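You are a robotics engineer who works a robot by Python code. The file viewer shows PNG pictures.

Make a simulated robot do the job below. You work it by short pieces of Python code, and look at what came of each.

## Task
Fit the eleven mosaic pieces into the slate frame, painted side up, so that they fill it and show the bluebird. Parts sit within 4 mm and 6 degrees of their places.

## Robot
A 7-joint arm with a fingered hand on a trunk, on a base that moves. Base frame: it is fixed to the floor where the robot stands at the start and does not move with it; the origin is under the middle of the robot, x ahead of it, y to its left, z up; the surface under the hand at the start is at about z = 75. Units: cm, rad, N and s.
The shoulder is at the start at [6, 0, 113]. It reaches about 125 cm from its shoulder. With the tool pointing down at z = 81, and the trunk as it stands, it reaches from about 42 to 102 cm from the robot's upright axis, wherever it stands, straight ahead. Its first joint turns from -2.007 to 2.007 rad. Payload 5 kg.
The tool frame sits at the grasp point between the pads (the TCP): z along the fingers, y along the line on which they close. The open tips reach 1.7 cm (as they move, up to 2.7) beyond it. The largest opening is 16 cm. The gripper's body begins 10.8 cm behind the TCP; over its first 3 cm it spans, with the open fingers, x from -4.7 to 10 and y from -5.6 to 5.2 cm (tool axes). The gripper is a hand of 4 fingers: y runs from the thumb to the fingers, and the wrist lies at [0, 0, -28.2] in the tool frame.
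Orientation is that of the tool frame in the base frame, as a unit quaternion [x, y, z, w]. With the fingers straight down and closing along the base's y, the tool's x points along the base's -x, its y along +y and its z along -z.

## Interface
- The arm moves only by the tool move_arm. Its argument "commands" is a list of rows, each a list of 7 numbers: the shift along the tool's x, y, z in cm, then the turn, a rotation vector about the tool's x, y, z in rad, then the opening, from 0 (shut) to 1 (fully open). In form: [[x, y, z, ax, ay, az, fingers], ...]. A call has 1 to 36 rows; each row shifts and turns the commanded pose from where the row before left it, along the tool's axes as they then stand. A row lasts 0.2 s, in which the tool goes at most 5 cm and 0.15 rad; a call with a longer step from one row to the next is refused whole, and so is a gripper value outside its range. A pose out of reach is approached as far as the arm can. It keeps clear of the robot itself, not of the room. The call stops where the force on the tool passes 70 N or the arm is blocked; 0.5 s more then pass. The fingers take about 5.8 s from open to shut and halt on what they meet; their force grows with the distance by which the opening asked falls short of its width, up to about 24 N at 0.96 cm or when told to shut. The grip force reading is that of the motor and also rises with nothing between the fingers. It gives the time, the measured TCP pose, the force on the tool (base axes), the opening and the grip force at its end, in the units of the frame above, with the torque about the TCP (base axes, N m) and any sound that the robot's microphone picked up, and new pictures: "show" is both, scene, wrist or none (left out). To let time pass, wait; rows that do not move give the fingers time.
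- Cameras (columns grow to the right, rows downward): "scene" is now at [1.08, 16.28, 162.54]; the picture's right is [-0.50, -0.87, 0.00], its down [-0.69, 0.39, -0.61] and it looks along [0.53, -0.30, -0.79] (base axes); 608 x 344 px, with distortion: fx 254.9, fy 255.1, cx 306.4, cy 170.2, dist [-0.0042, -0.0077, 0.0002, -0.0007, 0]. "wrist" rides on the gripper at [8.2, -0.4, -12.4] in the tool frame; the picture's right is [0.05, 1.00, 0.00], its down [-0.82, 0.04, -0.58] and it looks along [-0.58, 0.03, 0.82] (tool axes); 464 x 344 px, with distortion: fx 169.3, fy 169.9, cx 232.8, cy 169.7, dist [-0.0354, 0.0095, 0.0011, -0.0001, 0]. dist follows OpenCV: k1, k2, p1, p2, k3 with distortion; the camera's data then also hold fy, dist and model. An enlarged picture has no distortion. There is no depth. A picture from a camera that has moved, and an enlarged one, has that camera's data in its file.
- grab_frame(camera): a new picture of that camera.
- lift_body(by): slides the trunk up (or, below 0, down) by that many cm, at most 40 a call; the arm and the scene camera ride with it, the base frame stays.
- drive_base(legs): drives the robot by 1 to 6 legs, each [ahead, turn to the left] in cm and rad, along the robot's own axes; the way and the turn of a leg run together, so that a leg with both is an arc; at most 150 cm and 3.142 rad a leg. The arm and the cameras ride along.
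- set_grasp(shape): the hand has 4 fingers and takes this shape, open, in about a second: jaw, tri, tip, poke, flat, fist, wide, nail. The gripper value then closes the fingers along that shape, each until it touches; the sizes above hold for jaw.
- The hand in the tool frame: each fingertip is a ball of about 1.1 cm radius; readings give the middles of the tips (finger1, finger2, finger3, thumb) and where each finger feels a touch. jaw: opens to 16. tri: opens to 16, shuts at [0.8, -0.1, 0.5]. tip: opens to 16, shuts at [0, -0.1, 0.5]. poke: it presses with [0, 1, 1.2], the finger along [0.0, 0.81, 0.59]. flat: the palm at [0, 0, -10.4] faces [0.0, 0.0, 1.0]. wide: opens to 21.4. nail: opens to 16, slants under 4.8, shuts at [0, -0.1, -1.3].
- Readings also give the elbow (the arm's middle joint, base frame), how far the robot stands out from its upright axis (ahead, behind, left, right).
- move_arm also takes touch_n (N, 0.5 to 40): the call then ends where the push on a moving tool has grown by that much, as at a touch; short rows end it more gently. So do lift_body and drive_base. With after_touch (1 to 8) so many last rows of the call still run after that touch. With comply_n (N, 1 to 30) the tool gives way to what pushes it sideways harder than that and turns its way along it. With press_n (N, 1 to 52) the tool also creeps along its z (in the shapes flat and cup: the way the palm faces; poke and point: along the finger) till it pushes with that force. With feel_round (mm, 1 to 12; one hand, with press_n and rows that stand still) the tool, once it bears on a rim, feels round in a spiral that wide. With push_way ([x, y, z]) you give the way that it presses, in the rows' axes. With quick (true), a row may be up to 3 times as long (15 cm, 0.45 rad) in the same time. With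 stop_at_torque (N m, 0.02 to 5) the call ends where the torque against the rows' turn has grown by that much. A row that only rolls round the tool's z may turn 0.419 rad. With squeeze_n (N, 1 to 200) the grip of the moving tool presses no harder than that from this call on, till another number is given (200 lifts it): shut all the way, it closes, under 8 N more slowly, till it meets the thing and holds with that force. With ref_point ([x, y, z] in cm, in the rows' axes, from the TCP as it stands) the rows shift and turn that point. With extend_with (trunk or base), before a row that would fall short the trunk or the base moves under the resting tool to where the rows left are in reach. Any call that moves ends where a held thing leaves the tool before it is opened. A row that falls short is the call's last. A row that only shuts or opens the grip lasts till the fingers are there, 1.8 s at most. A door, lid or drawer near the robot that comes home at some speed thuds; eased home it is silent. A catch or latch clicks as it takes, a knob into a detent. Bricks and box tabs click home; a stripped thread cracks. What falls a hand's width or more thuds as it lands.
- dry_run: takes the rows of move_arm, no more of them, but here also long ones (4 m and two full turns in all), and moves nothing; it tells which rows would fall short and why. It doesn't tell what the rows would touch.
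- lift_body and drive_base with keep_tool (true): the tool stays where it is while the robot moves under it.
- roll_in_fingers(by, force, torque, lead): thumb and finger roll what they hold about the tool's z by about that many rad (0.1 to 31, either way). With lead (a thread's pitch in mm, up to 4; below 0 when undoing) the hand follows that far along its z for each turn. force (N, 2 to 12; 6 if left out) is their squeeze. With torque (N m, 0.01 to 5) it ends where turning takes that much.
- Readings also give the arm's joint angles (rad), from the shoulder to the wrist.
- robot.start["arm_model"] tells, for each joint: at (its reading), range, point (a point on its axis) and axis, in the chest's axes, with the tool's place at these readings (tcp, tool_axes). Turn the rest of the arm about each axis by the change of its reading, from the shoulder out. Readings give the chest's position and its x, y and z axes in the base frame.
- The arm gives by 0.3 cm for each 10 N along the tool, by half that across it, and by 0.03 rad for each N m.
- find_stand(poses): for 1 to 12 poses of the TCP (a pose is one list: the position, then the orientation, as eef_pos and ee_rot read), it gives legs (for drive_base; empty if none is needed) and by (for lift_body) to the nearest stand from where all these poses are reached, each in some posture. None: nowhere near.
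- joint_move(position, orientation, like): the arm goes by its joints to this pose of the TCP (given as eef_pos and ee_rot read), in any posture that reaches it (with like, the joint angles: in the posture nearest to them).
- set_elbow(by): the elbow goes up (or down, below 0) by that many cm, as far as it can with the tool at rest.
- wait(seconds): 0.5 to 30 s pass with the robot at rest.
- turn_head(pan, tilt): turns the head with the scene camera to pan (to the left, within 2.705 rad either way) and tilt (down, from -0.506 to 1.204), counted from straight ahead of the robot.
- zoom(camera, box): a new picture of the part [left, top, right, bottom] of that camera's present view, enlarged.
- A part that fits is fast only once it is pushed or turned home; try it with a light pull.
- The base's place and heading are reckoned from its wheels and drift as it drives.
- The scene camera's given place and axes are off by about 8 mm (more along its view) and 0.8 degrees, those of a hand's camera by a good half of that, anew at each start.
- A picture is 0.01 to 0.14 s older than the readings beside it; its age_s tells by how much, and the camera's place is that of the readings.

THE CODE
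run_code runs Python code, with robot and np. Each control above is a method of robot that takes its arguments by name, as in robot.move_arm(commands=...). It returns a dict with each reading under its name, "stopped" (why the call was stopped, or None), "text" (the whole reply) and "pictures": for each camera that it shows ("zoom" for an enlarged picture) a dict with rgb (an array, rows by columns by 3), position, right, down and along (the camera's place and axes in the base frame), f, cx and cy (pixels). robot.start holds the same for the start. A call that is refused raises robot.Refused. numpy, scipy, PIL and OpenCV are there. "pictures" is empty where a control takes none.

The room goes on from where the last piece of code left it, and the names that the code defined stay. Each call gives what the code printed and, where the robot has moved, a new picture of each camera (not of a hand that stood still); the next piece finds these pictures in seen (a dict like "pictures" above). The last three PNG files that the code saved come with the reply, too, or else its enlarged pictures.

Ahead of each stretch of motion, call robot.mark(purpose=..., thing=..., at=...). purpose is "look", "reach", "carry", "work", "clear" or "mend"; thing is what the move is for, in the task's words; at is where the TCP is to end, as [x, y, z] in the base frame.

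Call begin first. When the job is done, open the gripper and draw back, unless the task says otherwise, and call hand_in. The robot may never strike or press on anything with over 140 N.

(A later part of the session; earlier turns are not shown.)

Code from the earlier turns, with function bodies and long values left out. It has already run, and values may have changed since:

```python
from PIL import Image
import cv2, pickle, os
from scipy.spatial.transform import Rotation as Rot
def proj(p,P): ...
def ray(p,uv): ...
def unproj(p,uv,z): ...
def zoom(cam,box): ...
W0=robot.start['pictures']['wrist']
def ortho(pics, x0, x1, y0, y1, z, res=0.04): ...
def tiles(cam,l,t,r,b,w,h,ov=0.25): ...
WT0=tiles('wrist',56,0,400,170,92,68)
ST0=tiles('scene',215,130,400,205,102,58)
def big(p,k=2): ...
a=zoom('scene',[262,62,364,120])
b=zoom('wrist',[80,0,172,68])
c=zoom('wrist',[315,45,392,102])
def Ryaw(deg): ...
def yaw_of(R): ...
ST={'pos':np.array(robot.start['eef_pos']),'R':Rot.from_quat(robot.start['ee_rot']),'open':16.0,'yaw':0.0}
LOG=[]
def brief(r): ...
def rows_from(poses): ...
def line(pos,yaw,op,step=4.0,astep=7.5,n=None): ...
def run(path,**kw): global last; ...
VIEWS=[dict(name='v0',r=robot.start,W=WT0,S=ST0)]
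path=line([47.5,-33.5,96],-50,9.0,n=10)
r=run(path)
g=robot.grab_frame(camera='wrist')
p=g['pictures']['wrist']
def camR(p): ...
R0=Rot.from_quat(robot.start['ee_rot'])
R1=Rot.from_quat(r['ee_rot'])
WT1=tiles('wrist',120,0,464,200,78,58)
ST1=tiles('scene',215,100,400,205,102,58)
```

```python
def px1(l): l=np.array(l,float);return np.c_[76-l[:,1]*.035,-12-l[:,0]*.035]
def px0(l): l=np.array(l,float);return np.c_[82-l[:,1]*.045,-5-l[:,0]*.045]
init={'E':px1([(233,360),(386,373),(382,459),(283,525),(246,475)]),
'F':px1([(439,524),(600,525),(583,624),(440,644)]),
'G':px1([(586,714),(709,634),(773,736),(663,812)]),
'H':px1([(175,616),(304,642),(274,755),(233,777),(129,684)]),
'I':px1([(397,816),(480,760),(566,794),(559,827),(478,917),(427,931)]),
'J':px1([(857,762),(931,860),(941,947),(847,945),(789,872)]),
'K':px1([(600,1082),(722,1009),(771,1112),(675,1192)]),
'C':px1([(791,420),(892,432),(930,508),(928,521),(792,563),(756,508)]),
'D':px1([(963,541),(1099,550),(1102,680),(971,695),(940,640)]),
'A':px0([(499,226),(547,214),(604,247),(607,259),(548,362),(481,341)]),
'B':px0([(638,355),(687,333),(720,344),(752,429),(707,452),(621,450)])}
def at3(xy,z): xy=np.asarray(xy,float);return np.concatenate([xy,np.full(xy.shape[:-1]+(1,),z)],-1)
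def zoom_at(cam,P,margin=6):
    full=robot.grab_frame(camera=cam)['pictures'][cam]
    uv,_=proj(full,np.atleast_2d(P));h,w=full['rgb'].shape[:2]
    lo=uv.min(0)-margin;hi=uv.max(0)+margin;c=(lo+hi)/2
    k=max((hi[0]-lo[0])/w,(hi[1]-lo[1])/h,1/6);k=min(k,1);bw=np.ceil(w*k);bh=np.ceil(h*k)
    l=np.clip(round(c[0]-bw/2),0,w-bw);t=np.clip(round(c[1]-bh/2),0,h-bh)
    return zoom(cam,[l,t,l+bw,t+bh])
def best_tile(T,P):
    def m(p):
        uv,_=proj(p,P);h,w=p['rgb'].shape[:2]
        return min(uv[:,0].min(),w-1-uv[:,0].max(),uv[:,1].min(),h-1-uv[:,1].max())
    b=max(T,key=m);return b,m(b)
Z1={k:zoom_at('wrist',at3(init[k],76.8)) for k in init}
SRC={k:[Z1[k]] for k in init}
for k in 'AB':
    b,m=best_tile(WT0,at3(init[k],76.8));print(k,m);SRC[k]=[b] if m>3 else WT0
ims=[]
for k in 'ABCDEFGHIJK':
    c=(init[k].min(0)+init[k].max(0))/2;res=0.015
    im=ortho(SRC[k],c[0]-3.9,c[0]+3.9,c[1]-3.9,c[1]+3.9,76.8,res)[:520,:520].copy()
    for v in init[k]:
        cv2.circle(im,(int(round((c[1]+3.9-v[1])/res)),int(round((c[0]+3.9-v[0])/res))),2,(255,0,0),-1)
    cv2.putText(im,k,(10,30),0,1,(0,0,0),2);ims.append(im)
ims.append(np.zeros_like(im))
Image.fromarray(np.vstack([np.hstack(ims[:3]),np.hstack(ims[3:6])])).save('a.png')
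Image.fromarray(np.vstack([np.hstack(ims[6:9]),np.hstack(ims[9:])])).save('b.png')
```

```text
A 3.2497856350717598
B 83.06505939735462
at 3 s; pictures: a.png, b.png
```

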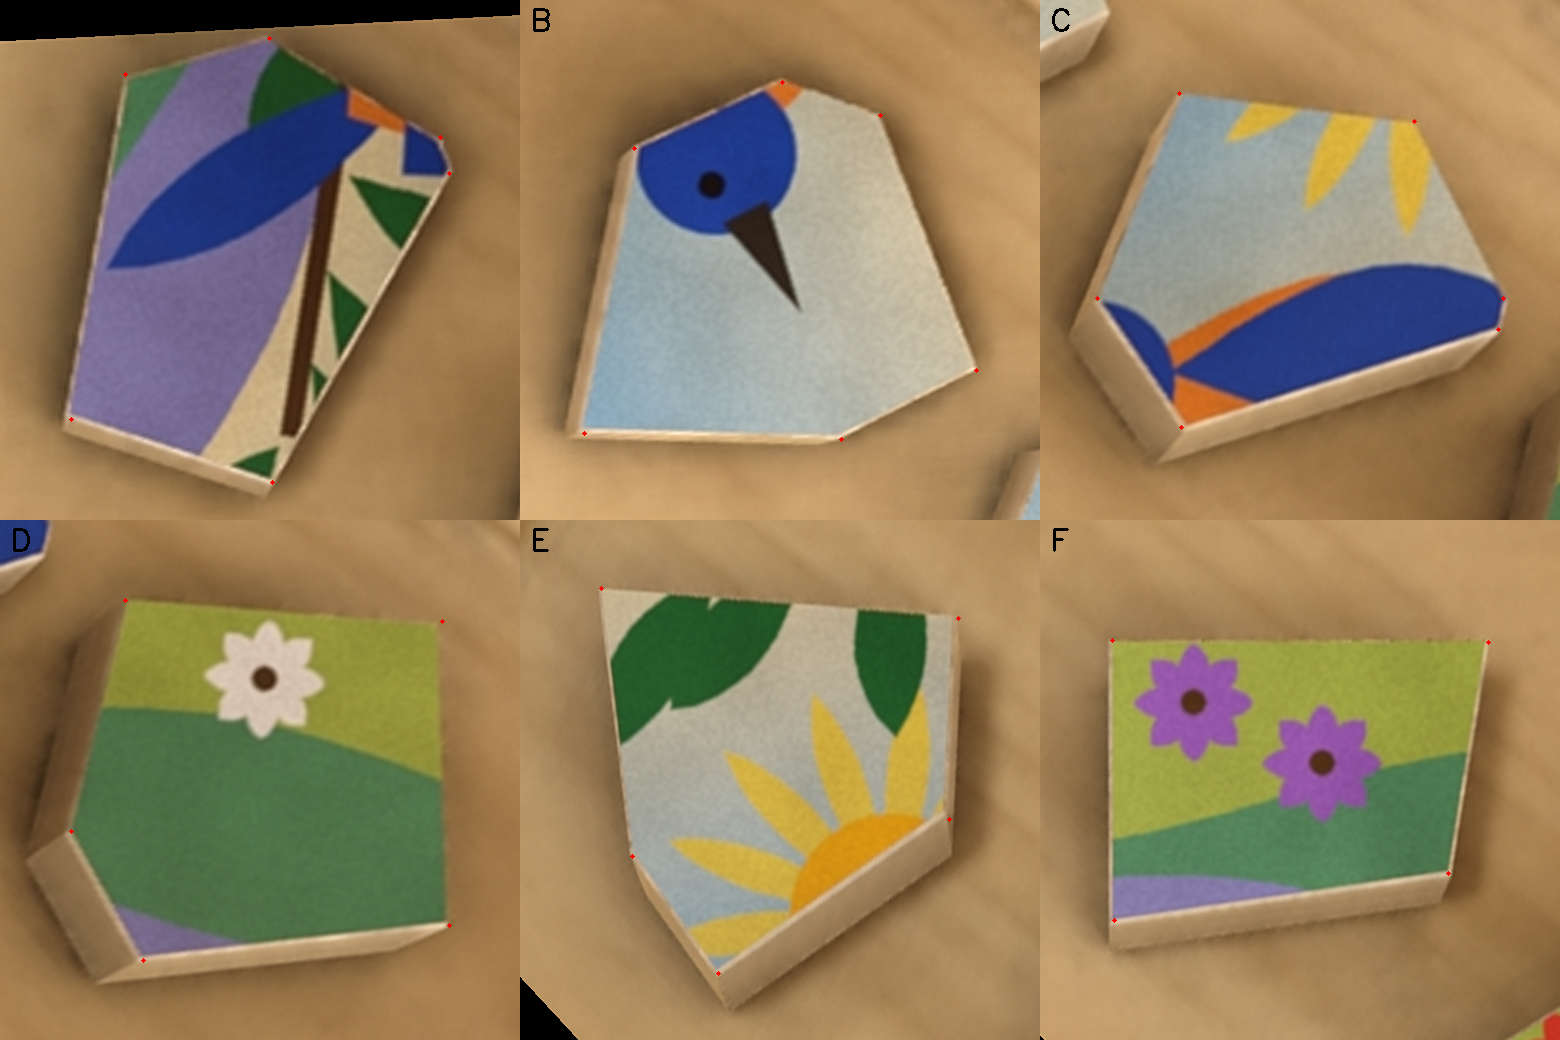

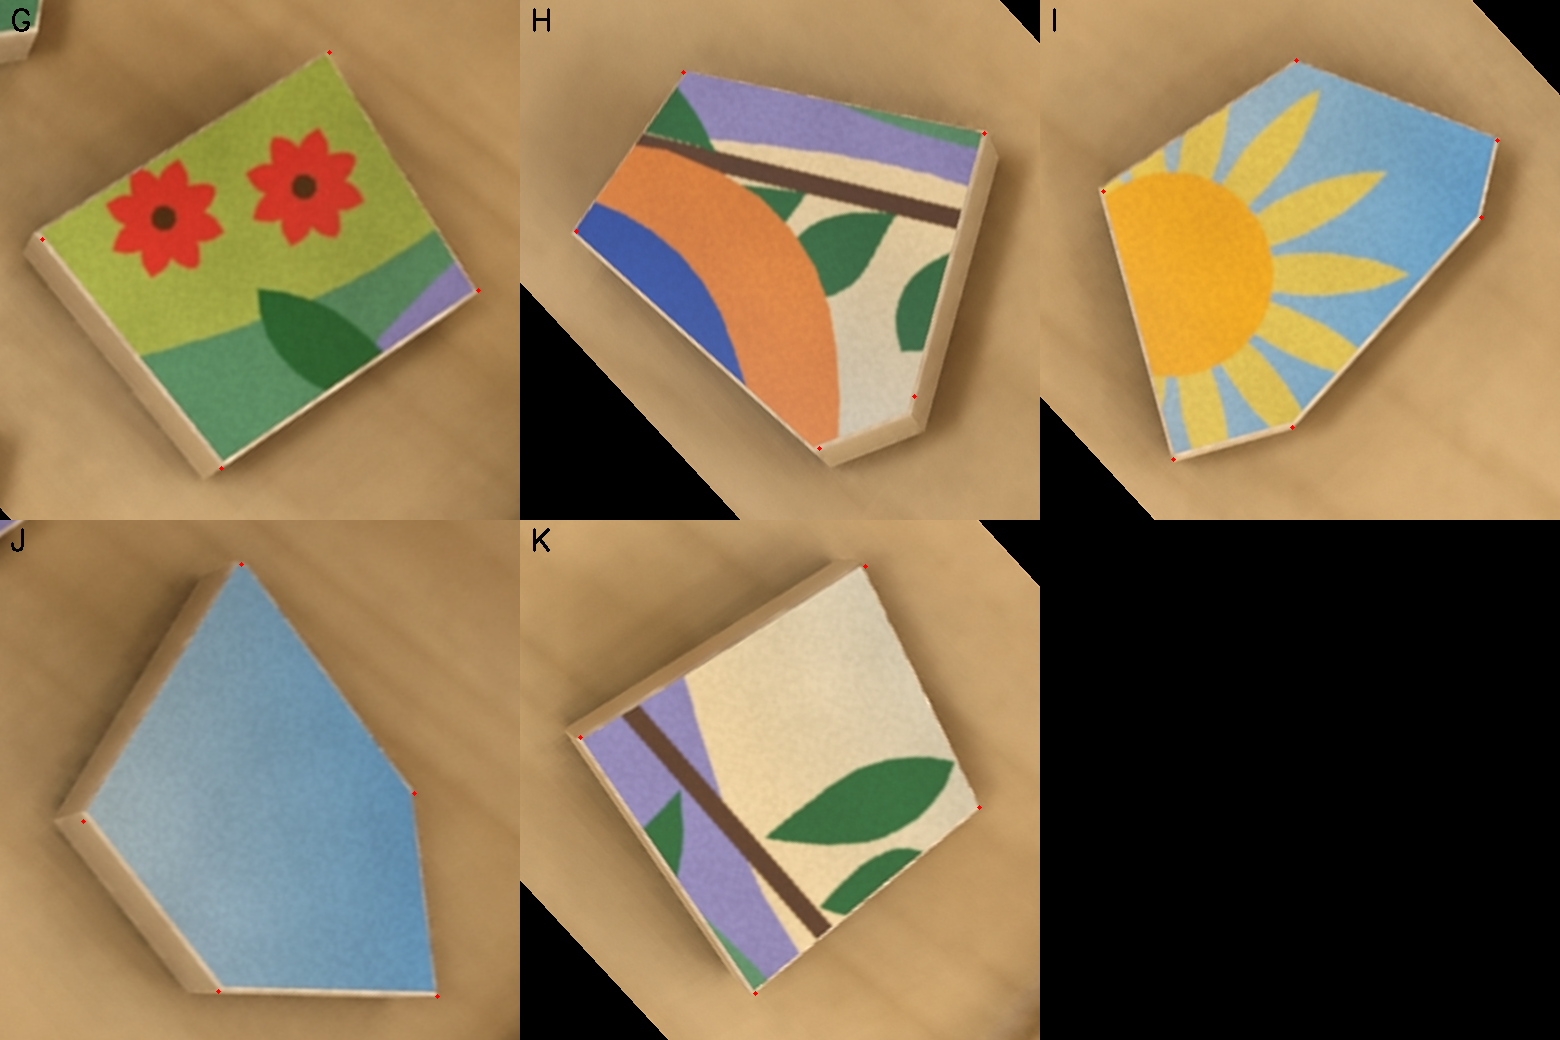

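```python
from scipy.optimize import least_squares
from scipy.ndimage import map_coordinates, gaussian_filter1d
def sample(p,P):
    uv,_=proj(p,P);sh=uv.shape[:-1];uv=uv.reshape(-1,sh[-1],2).astype(np.float32)
    return cv2.remap(p['rgb'].astype(np.float32),uv[...,0],uv[...,1],cv2.INTER_CUBIC,borderValue=(np.nan,)*3).reshape(sh+(3,))
def edges(V):
    W=np.roll(V,-1,0);d=W-V;L=np.linalg.norm(d,axis=1);t=d/L[:,None];n=np.c_[-t[:,1],t[:,0]]  # clockwise -> outward = left
    return t,n,L
def area_c(V):
    W=np.roll(V,-1,0);cr=V[:,0]*W[:,1]-V[:,1]*W[:,0];A=cr.sum()/2
    return abs(A),((V+W)*cr[:,None]).sum(0)/(6*A)
def inter(n1,c1,n2,c2): return np.linalg.solve([n1,n2],[c1,c2])
def refine_poly(p,V,z):
    t,n,L=edges(V);lines=[]
    for i in range(len(V)):
        m=min(0.25,L[i]*0.3);s=np.linspace(m,L[i]-m,max(6,int(L[i]/0.04)));o=np.arange(-0.16,0.12,0.005)
        P=V[i]+s[:,None,None]*t[i]+o[None,:,None]*n[i];c=sample(p,at3(P,z));c=gaussian_filter1d(c,1.5,axis=0)
        ref=c[:,2:10].mean(1,keepdims=True);d=np.linalg.norm(c-ref,axis=2)
        th=0.5*np.nanmax(d[:,:44],1,keepdims=True);j=(d>th).argmax(1);oo=o[j]
        f=least_squares(lambda a:np.r_[a[0]+a[1]*(s-L[i]/2)-oo,a[1]*0.1],[np.median(oo),0],loss='cauchy',f_scale=0.012).x
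        nn=n[i]-f[1]*t[i];nn/=np.linalg.norm(nn);lines.append((nn,nn@(V[i]+t[i]*L[i]/2+f[0]*n[i])))
    return np.array([inter(*lines[i-1],*lines[i]) for i in range(len(V))])
POLY={}
for k in init:
    V=refine_poly(SRC[k][0],init[k],76.8);V=refine_poly(SRC[k][0],V,76.8);POLY[k]=V
    print(k,np.abs(V-init[k]).max().round(2),edges(V)[2].round(2),round(area_c(V)[0],1))
PUV={k:proj(SRC[k][0],at3(POLY[k],76.8))[0] for k in POLY}
def show_polys(items,z,fn,half=3.9,res=0.02,cols=4):
    ims=[];N=int(2*half/res)-1
    for k,pics,V in items:
        c=(V.min(0)+V.max(0))/2
        im=ortho(pics,c[0]-half,c[0]+half,c[1]-half,c[1]+half,z,res)[:N,:N].copy()
        q=np.c_[(c[1]+half-V[:,1])/res,(c[0]+half-V[:,0])/res]
        cv2.polylines(im,[(q*16).round().astype(np.int32)],True,(255,0,0),1,cv2.LINE_AA,4)
        cv2.putText(im,k,(10,30),0,1,(0,0,255),2);ims.append(im)
    while len(ims)%cols: ims.append(np.zeros_like(im))
    Image.fromarray(np.vstack([np.hstack(ims[i:i+cols]) for i in range(0,len(ims),cols)])).save(fn)
show_polys([(k,SRC[k],POLY[k]) for k in sorted(POLY)],76.8,'a.png')
```

```text
E 0.18 [5.32 2.83 4.21 2.22 3.96] 21.7
F 0.05 [5.59 3.47 5.08 4.19] 20.1
G 0.09 [5.02 4.18 4.54 4.37] 20.4
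H 0.07 [4.51 4.02 1.68 4.9  2.95] 21.2
I 0.12 [3.46 3.21 1.21 4.08 1.95 4.32] 21.2
J 0.15 [4.3  3.04 3.17 3.36 4.45] 20.4
K 0.05 [4.96 4.01 4.38 4.57] 19.9
C 0.08 [3.5  2.93 0.47 4.89 2.33 3.3 ] 20.3
D 0.09 [4.65 4.44 4.6  2.14 3.61] 25.2
A 0.1 [2.12 3.01 0.45 5.36 3.16 5.07] 24.1
B 0.07 [2.39 1.5  4.12 2.21 3.95 4.29] 22.7
at 3 s; pictures: a.png
```

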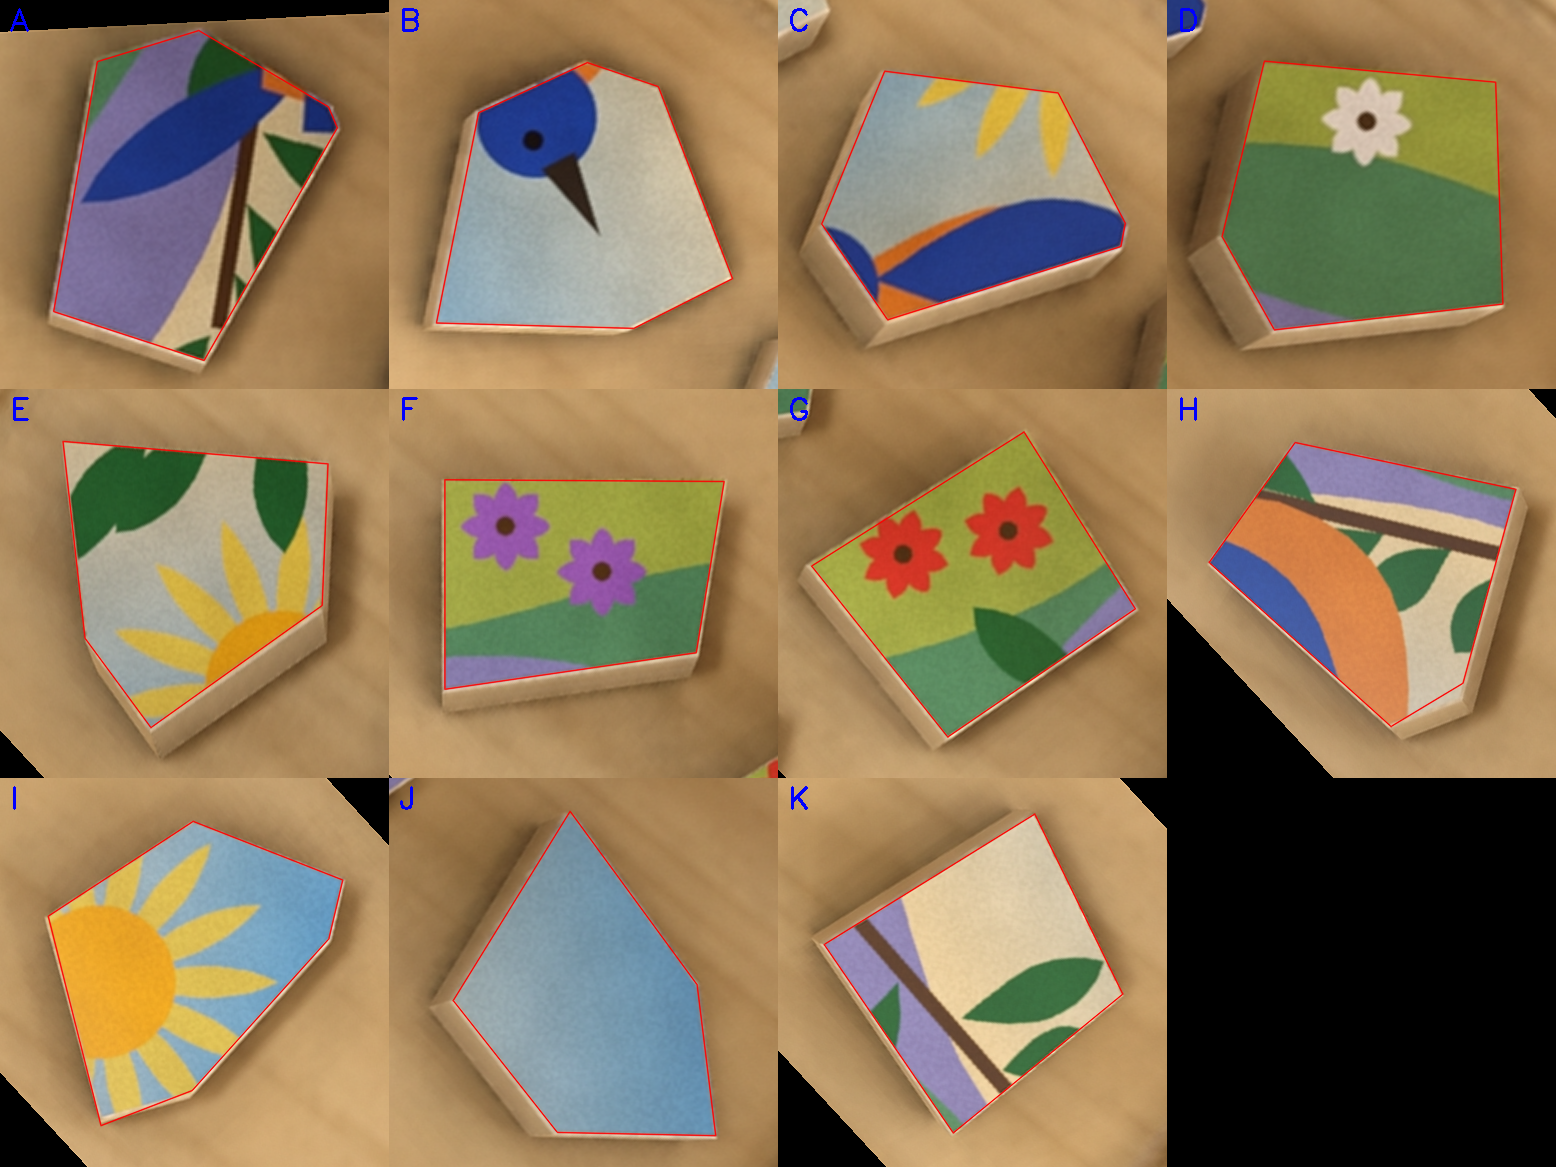

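```python
def inside(V,P):
    t,n,L=edges(V);return -np.max(np.einsum('...ij,ij->...i',P[...,None,:]-V,n),-1)
def grid(c,half,res):
    a=np.arange(-half,half+res/2,res);X,Y=np.meshgrid(c[0]-a,c[1]-a,indexing='ij');return np.stack([X,Y],-1)
FEAT={}
for k in POLY:
    if k=='J':continue
    c=area_c(POLY[k])[1];G=grid(c,4,0.02);im=np.nan_to_num(sample(SRC[k][0],at3(G,76.8)))
    e=sum(cv2.cornerMinEigenVal(cv2.GaussianBlur(im[...,i],(0,0),1.5),21) for i in range(3));e[inside(POLY[k],G)<0.6]=0
    f=[];e0=e.max()
    for j in range(4):
        i=np.unravel_index(e.argmax(),e.shape)
        if e[i]<0.15*e0:break
        f.append(G[i]);e[np.linalg.norm(G-G[i],axis=-1)<1.0]=0
    FEAT[k]=np.array(f)
def ncc(tpl,im):
    s=cv2.matchTemplate(np.nan_to_num(im),np.nan_to_num(tpl),cv2.TM_CCOEFF_NORMED);i,j=np.unravel_index(s.argmax(),s.shape)
    if not(0<i<s.shape[0]-1 and 0<j<s.shape[1]-1):return None,0
    di=(s[i-1,j]-s[i+1,j])/2/(s[i-1,j]-2*s[i,j]+s[i+1,j]);dj=(s[i,j-1]-s[i,j+1])/2/(s[i,j-1]-2*s[i,j]+s[i,j+1])
    return np.array([i+di-(s.shape[0]-1)/2,j+dj-(s.shape[1]-1)/2]),s[i,j]
def camdir(p,P):
    d=np.asarray(P)-p['position'];v=np.array([d@p['right'],d@p['down'],d@p['along']]);return v/np.linalg.norm(v)
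OBS=[];CAMS={}
def add_view(name,kind,pics,keys,off=(0,0),search=1.0,z=76.8):
    global OBS
    OBS=[o for o in OBS if o[0]!=name];CAMS[name]=(kind,pics[0]);out={}
    for k in keys:
        for j,f in enumerate(FEAT[k]):
            tpl=sample(SRC[k][0],at3(grid(f,0.44,0.02),76.8))
            g=f+off;p,m=best_tile(pics,at3(g+np.array([[.6,.6],[-.6,.6],[.6,-.6],[-.6,-.6]]),z))
            if m<2:continue
            d,s=ncc(tpl,sample(p,at3(grid(g,0.44+search,0.02),z)))
            if s>0.93:
                q=g-d*0.02;OBS.append((name,(k,j),camdir(p,at3(q,z))));out.setdefault(k,[]).append((q-f).round(2).tolist())
    print(name,out)
add_view('w0','w',WT0,FEAT);add_view('w1','w',WT1,FEAT);add_view('s0','s',ST0,FEAT,off=(-1.2,1.5))
# fingertips
def tool2base(r,P): return Rot.from_quat(r['ee_rot']).apply(P)+np.array(r['eef_pos'])
ims=[];TIPZ=[]
for i in (3,1):
    c=tool2base(last,last['fingertips'][i]);p=zoom_at('wrist',c);TIPZ.append(p)
    d=c-p['position'];D=np.linalg.norm(d);d/=D;a=np.cross(d,[0,0,1]);a/=np.linalg.norm(a);b=np.cross(d,a);th=np.linspace(0,6.28,60)
    rr=1.1*D/np.sqrt(D*D-1.21);uv,_=proj(p,c+rr*(np.cos(th)[:,None]*a+np.sin(th)[:,None]*b))
    im=big(p,1.6)
    for q in uv: cv2.circle(im,tuple(((q+.5)*1.6-.5).round().astype(int).tolist()),1,(0,255,0),-1)
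    ims.append(im)
Image.fromarray(np.hstack(ims)).save('a.png')
```

```text
w0 {'E': [[0.21, -0.25], [0.22, -0.26], [0.22, -0.25], [0.22, -0.25]], 'F': [[0.21, -0.22], [0.21, -0.24]], 'H': [[0.26, -0.27], [0.25, -0.26], [0.26, -0.27]], 'C': [[0.19, -0.17], [0.17, -0.19], [0.18, -0.17], [0.17, -0.16]], 'D': [[0.17, -0.12]], 'A': [[-0.0, 0.0], [0.0, -0.0]], 'B': [[0.0, 0.0], [0.0, -0.0], [0.0, -0.0]]}
w1 {'E': [[0.0, 0.0], [0.0, 0.0], [0.0, 0.0], [0.0, 0.0]], 'F': [[0.0, 0.0], [0.0, 0.0]], 'G': [[-0.0, -0.0], [0.0, -0.0], [0.0, -0.0], [0.0, -0.0]], 'H': [[0.0, 0.0], [0.0, 0.0], [0.0, 0.0], [0.0, -0.0]], 'I': [[-0.0, 0.0], [-0.0, 0.0], [-0.0, 0.0], [-0.0, -0.0]], 'K': [[0.0, -0.0], [0.0, -0.0], [0.0, -0.0]], 'C': [[0.0, -0.0], [0.01, 0.01], [0.0, 0.0], [-0.0, 0.0]], 'D': [[0.0, -0.01]]}
s0 {'E': [[-0.99, 1.2], [-0.99, 1.16], [-0.96, 1.18], [-0.97, 1.2]], 'F': [[-0.89, 1.24], [-0.9, 1.22]], 'G': [[-0.79, 1.28], [-0.78, 1.27]], 'H': [[-0.83, 1.11], [-0.83, 1.14], [-0.79, 1.11], [-0.84, 1.12]], 'I': [[-0.69, 1.18], [-0.71, 1.18], [-0.66, 1.16], [-0.72, 1.2]], 'C': [[-0.92, 1.38], [-1.0, 1.42], [-0.97, 1.44]], 'A': [[-1.36, 1.53], [-1.34, 1.52]], 'B': [[-1.25, 1.55], [-1.24, 1.58], [-1.24, 1.56]]}
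at 3 s; pictures: a.png
```

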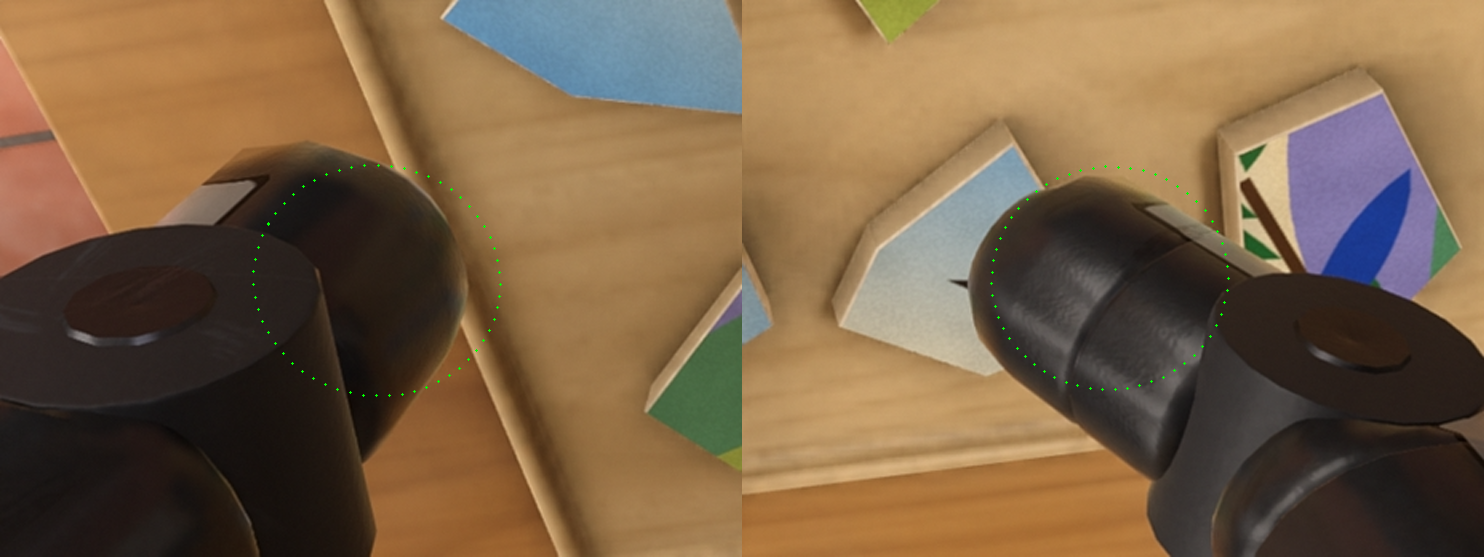

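```python
MT=np.array([8.2,-0.4,-12.4]);MR=Rot.concatenate([R0.inv()*camR(W0),R1.inv()*camR(WT1[0])]).mean()
def uvdir(p,uv):
    uv=np.asarray(uv,float);v=np.c_[(uv[:,0]-p['cx'])/p['f'],(uv[:,1]-p['cy'])/p['f'],np.ones(len(uv))];return v/np.linalg.norm(v,axis=1)[:,None]
TIPOBS=[(3,np.array(last['fingertips'][3]),uvdir(TIPZ[0],(np.array([(425,190),(452,230),(466,280),(462,315),(443,352)])+.5)/1.6-.5)),
        (1,np.array(last['fingertips'][1]),uvdir(TIPZ[1],(np.array([(1040,190),(1000,217),(977,250),(969,285),(977,322),(998,352)])-[742,0]+.5)/1.6-.5))]
ZPRI=[]
def BA(sp=0.05,sr=0.001,verbose=True):
    global CAL,PTS
    ids=sorted({o[1] for o in OBS});ix={k:i for i,k in enumerate(ids)};names=list(CAMS);nv=len(names)
    P0=np.array([FEAT[k][j] for k,j in ids])
    grp={n:(np.array([ix[o[1]] for o in OBS if o[0]==n],int),np.array([o[2] for o in OBS if o[0]==n])) for n in names}
    def res(x):
        w=x[:6];s=x[6:12];z=x[12];rad=x[13:15];dv=x[15:15+6*nv].reshape(nv,6);P=at3(x[15+6*nv:].reshape(-1,2),z);out=[]
        for i,n in enumerate(names):
            kind,p=CAMS[n];c=w if kind=='w' else s;R=camR(p)
            pos=p['position']+R.apply(c[:3])+dv[i,:3];R=Rot.from_rotvec(dv[i,3:])*R*Rot.from_rotvec(c[3:])
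            I,D=grp[n]
            if len(I)==0: continue
            v=R.inv().apply(P[I]-pos);v/=np.linalg.norm(v,axis=1)[:,None];out.append(((v-D)/0.0005).ravel())
        pos=MT+MR.apply(w[:3]);R=MR*Rot.from_rotvec(w[3:])
        for i,c,D in TIPOBS:
            v=R.inv().apply(c-pos);out.append((np.linalg.norm(np.cross(D,v),axis=1)-rad[0 if i==1 else 1])/0.12)
        out+=[w[:3]/0.35,w[3:]/0.006,s[:3]/0.8,s[3:]/0.01,(dv[:,:3]/sp).ravel(),(dv[:,3:]/sr).ravel(),(rad-[1.07,1.24])/0.03]
        for zz,ss in ZPRI: out.append([(z-zz)/ss])
        return np.concatenate(out)
    x0=np.r_[np.zeros(12),76.8,1.07,1.24,np.zeros(6*nv),P0.ravel()]
    f=least_squares(res,x0,x_scale='jac',loss='soft_l1',f_scale=2);x=f.x;sd=np.sqrt(np.diag(np.linalg.pinv(f.jac.T@f.jac)))
    CAL=dict(w=x[:6],s=x[6:12],z=x[12],dv=dict(zip(names,x[15:15+6*nv].reshape(nv,6))));PTS=dict(zip(ids,x[15+6*nv:].reshape(-1,2)))
    if verbose:
        print('cost',f.cost,'w',x[:6].round(4),sd[:6].round(4));print('s',x[6:12].round(4));print('z',x[12],sd[12],'rad',x[13:15],'mount',MT+MR.apply(x[:3]))
        for n in names: print(n,CAL['dv'][n].round(4))
BA()
```

```text
cost 4.124192718666331 w [ 3.145e-01 -9.750e-02  2.623e-01  4.100e-03  1.000e-04  4.600e-03] [0.0682 0.0814 0.1488 0.0022 0.0033 0.0032]
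s [ 0.6573 -0.4972  0.4023  0.0059 -0.0032  0.0068]
z 76.84774227488788 0.2768661670339086 rad [1.06620646 1.24163664] mount [  8.14420731  -0.08245277 -12.12924291]
w0 [-0.004   0.0194  0.0213  0.0003  0.0001  0.    ]
w1 [ 0.0031 -0.016  -0.0212 -0.0001  0.0001 -0.0001]
s0 [ 0.0009 -0.0033 -0.0001  0.     -0.0001 -0.    ]
at 3 s; pictures: none, as the robot has not moved
```

```python
def cor(p,kind='w',name=None):
    c=CAL[kind];R=camR(p);dv=CAL['dv'].get(name,np.zeros(6))
    pos=p['position']+R.apply(c[:3])+dv[:3];M=(Rot.from_rotvec(dv[3:])*R*Rot.from_rotvec(c[3:])).as_matrix()
    q=dict(p);q.update(position=pos,right=M[:,0],down=M[:,1],along=M[:,2]);return q
def gam(im,g=0.6): return (255*(im/255.)**g).astype(np.uint8)
for fn,T,kd,nm in (('a.png',WT0,'w','w0'),('b.png',WT1,'w','w1'),('c.png',ST0,'s','s0')):
    Image.fromarray(gam(ortho([cor(p,kd,nm) for p in T],55,83,-13,15,76.5,0.025))).save(fn)
```

```text
at 3 s; pictures: a.png, b.png, c.png
```

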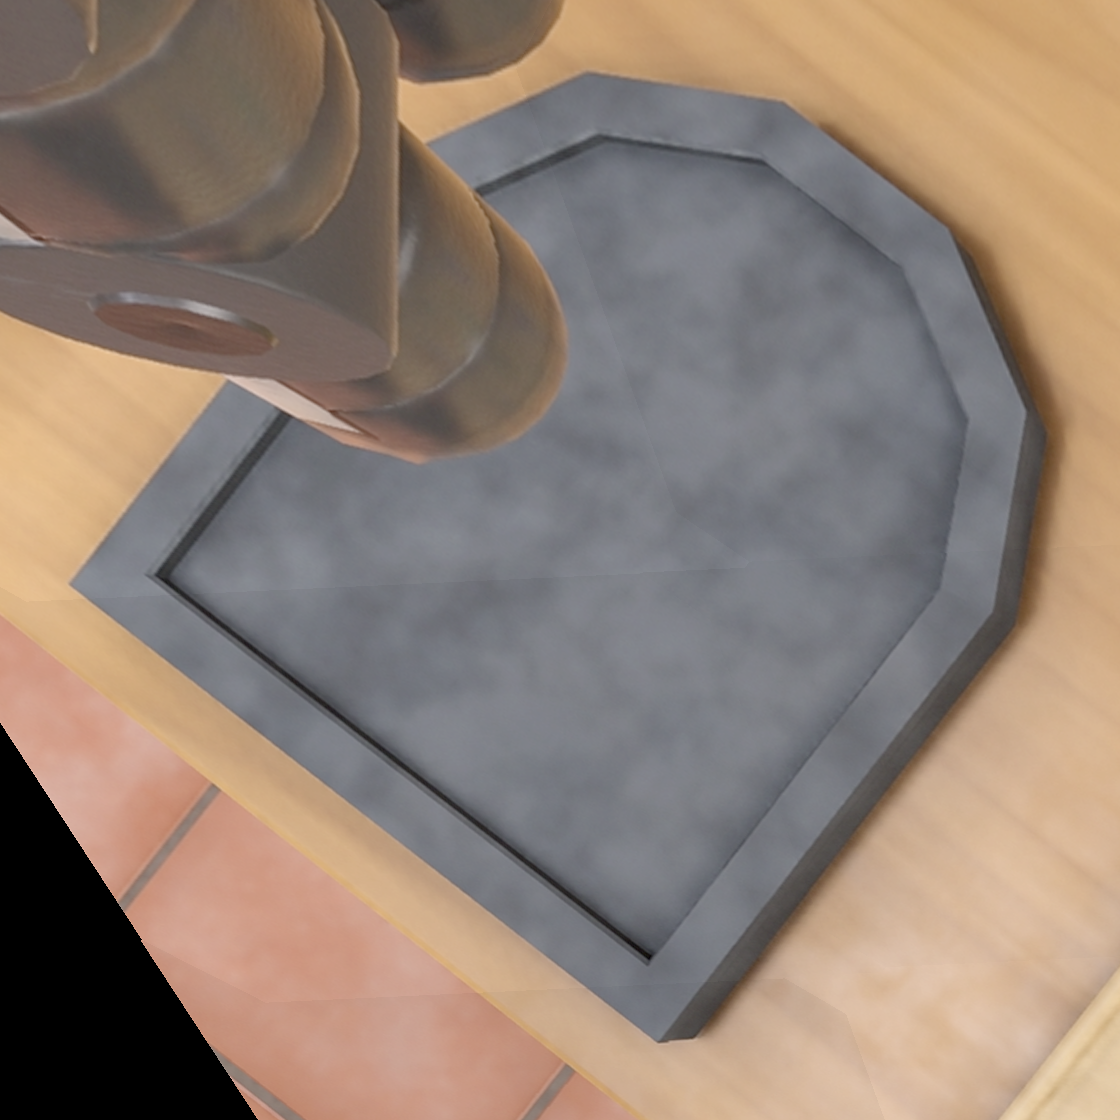

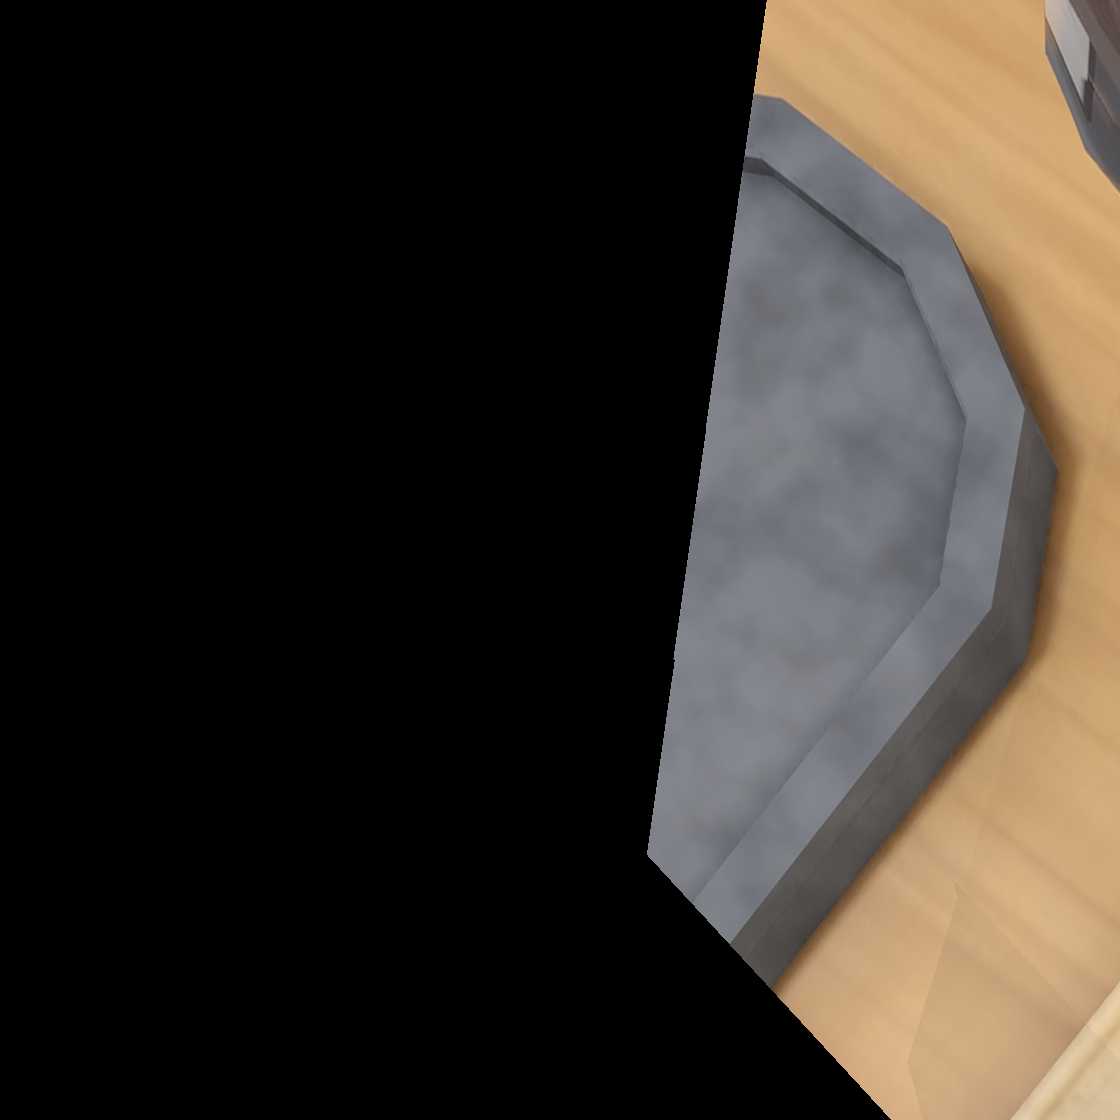

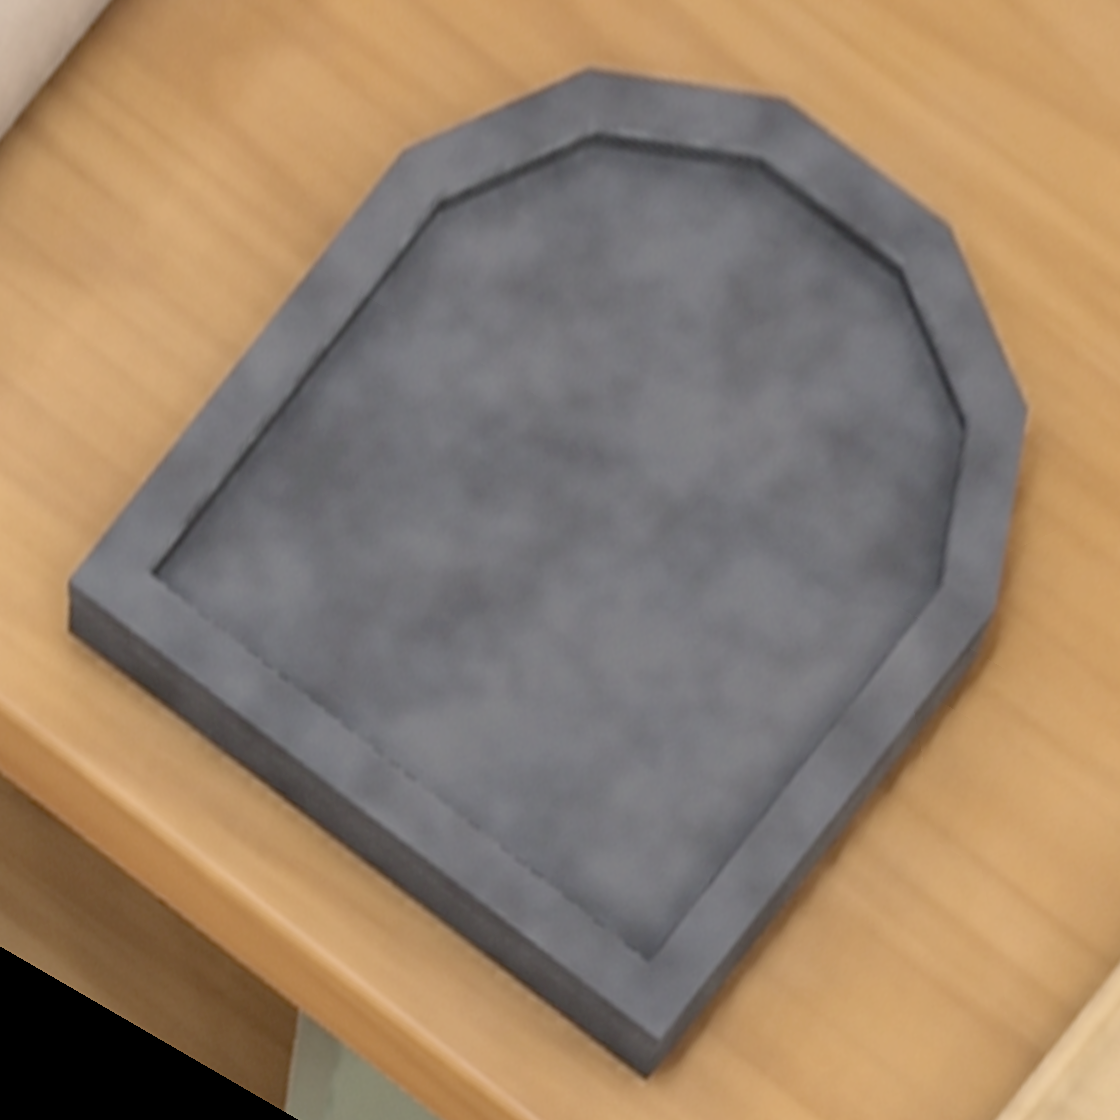

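```python
def pxf(l): l=np.array(l,float);return np.c_[83-l[:,1]*.025,15-l[:,0]*.025]
FIN=pxf([(150,574),(438,206),(600,134),(764,159),(902,266),(967,418),(940,586),(649,963)])
FOUT=pxf([(70,583),(402,154),(588,71),(784,99),(948,227),(1026,408),(993,609),(659,1041)])
print(edges(FIN)[2].round(2),np.degrees(np.arctan2(*edges(FIN)[1].T[::-1])).round(1))
print(edges(FOUT)[2].round(2),np.degrees(np.arctan2(*edges(FOUT)[1].T[::-1])).round(1))
# frame edges: 0 left,1,2,3 top,4,5,6 right,7 bottom
ADJ=[('G',3,'D',1),('G',2,'K',3),('D',2,'H',0),('D',3,'A',0),('D',4,'F',1),('F',2,'A',5),('H',1,'K',2),('H',2,'B',1),('H',3,'C',3),('H',4,'A',1),('K',1,'B',2),('A',2,'C',2),('A',3,'E',0),('C',0,'I',0),('C',1,'E',1),('C',4,'B',0),('C',5,'J',3),('E',2,'I',5),('I',1,'J',2),('J',4,'B',5)]
RIM=[('G',0,7),('G',1,0),('D',0,7),('F',0,7),('F',3,6),('K',0,0),('A',4,6),('E',4,6),('E',3,5),('I',4,5),('I',3,4),('I',2,3),('J',1,3),('J',0,2),('B',4,1),('B',3,0)]
KEYS=sorted(POLY)
def R2(a): return np.array([[np.cos(a),-np.sin(a)],[np.sin(a),np.cos(a)]])
def xf(q,V): return np.asarray(V)@R2(q[2]).T+q[:2]
def ixf(q,V): return (np.asarray(V)-q[:2])@R2(q[2])
def rebuild():
    global CS,TRAY,SH,ZT,LAY,GAP
    ZT=CAL['z'];CS={k:cor(SRC[k][0],'w','w0' if k in 'AB' else 'w1') for k in KEYS};TRAY={};SH={}
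    for k in KEYS:
        V=unproj(CS[k],PUV[k],ZT)[:,:2];c=area_c(V)[1];TRAY[k]=np.r_[c,0];SH[k]=V-c
    ft,fn,fl=edges(FIN);ang=lambda n:np.arctan2(n[1],n[0]);a0={}
    for k,i,j in RIM: a0.setdefault(k,ang(fn[j])-ang(edges(SH[k])[1][i]))
    a0['H']=a0['D']+ang(edges(SH['D'])[1][2])+np.pi-ang(edges(SH['H'])[1][0]);a0['C']=a0['H']+ang(edges(SH['H'])[1][3])+np.pi-ang(edges(SH['C'])[1][3])
    def res(x):
        Q=dict(zip(KEYS,x[2:].reshape(-1,3)));W={k:xf(Q[k],SH[k]) for k in KEYS};o=[]
        for a,i,b,j in ADJ:
            t,n,L=edges(W[a]);pa=W[a][[i,(i+1)%len(W[a])]];pb=W[b][[(j+1)%len(W[b]),j]];w=1 if L[i]>1 else .2
            o+=list(w*((pb-pa)@n[i]-x[0]))+list(0.15*(pb-pa)@t[i])
        for a,i,j in RIM:
            pa=W[a][[i,(i+1)%len(W[a])]];o+=list((FIN[j]-pa)@fn[j]-x[1])
        return np.array(o)
    f=least_squares(res,np.r_[.2,.2,np.concatenate([[*FIN.mean(0),a0[k]] for k in KEYS])])
    LAY=dict(zip(KEYS,f.x[2:].reshape(-1,3).copy()));GAP=f.x[:2]
    for k in KEYS: LAY[k][2]=(LAY[k][2]+np.pi)%(2*np.pi)-np.pi
    print('gaps',GAP,'rms',f.fun.std(),'max',np.abs(f.fun).max())
    for k in KEYS: print(k,TRAY[k][:2].round(2),'->',LAY[k][:2].round(2),round(np.degrees(LAY[k][2]),1))
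rebuild()
FA=np.arctan2(*(-edges(FOUT)[1][7])[::-1]);FC=area_c(FIN)[1];print(np.degrees(FA),FC)
def fgrid(half=11,res=0.02): return xf(np.r_[FC,FA],grid((0,0),half,res))
def fpx(P,half=11,res=0.02): q=ixf(np.r_[FC,FA],P);return np.stack([(half-q[...,1])/res,(half-q[...,0])/res],-1)
def render_layout():
    G=fgrid();im=np.full(G.shape[:2]+(3,),200,np.uint8);im[inside(FOUT,G)>0]=90;im[inside(FIN,G)>0]=40
    for k in KEYS:
        l=ixf(LAY[k],G);m=inside(SH[k],l)>0;im[m]=np.nan_to_num(sample(CS[k],at3(l+TRAY[k][:2],ZT)))[m].clip(0,255)
    for k in KEYS: cv2.putText(im,k,tuple(fpx(LAY[k][:2]).astype(int).tolist()),0,1,(255,0,0),2)
    return im
Image.fromarray(render_layout()).save('a.png')
```

```text
[11.68  4.43  4.15  4.37  4.13  4.25 11.91 15.82] [  52.    24.    -8.7  -37.8  -66.8  -99.1 -127.7  142.1]
[13.56  5.09  4.95  5.2   4.93  5.09 13.65 18.65] [  52.3   24.    -8.1  -38.   -66.7  -99.3 -127.7  142.1]
gaps [0.18816231 0.15239262] rms 0.02834954639611344 max 0.13283076448099157
A [ 68.95 -28.76] -> [65.82 -2.42] 70.1
B [ 63.84 -35.25] -> [76.11  1.99] -154.3
C [ 58.86 -40.94] -> [72.54 -2.13] -74.4
D [ 54.42 -47.27] -> [65.99  3.58] 147.0
E [ 61.07 -22.52] -> [68.7  -5.78] 135.0
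F [ 55.86 -29.65] -> [62.18 -0.33] 142.5
G [ 50.84 -35.46] -> [68.82  7.88] 110.3
H [ 52.11 -19.55] -> [70.2   1.34] 164.9
I [ 46.85 -28.31] -> [73.45 -6.57] 64.9
J [ 45.73 -41.94] -> [77.18 -2.76] 45.6
K [ 37.85 -35.71] -> [72.6   5.34] 20.4
-37.86824851776693 [7.02091803e+01 4.64515751e-03]
at 3 s; pictures: a.png
```

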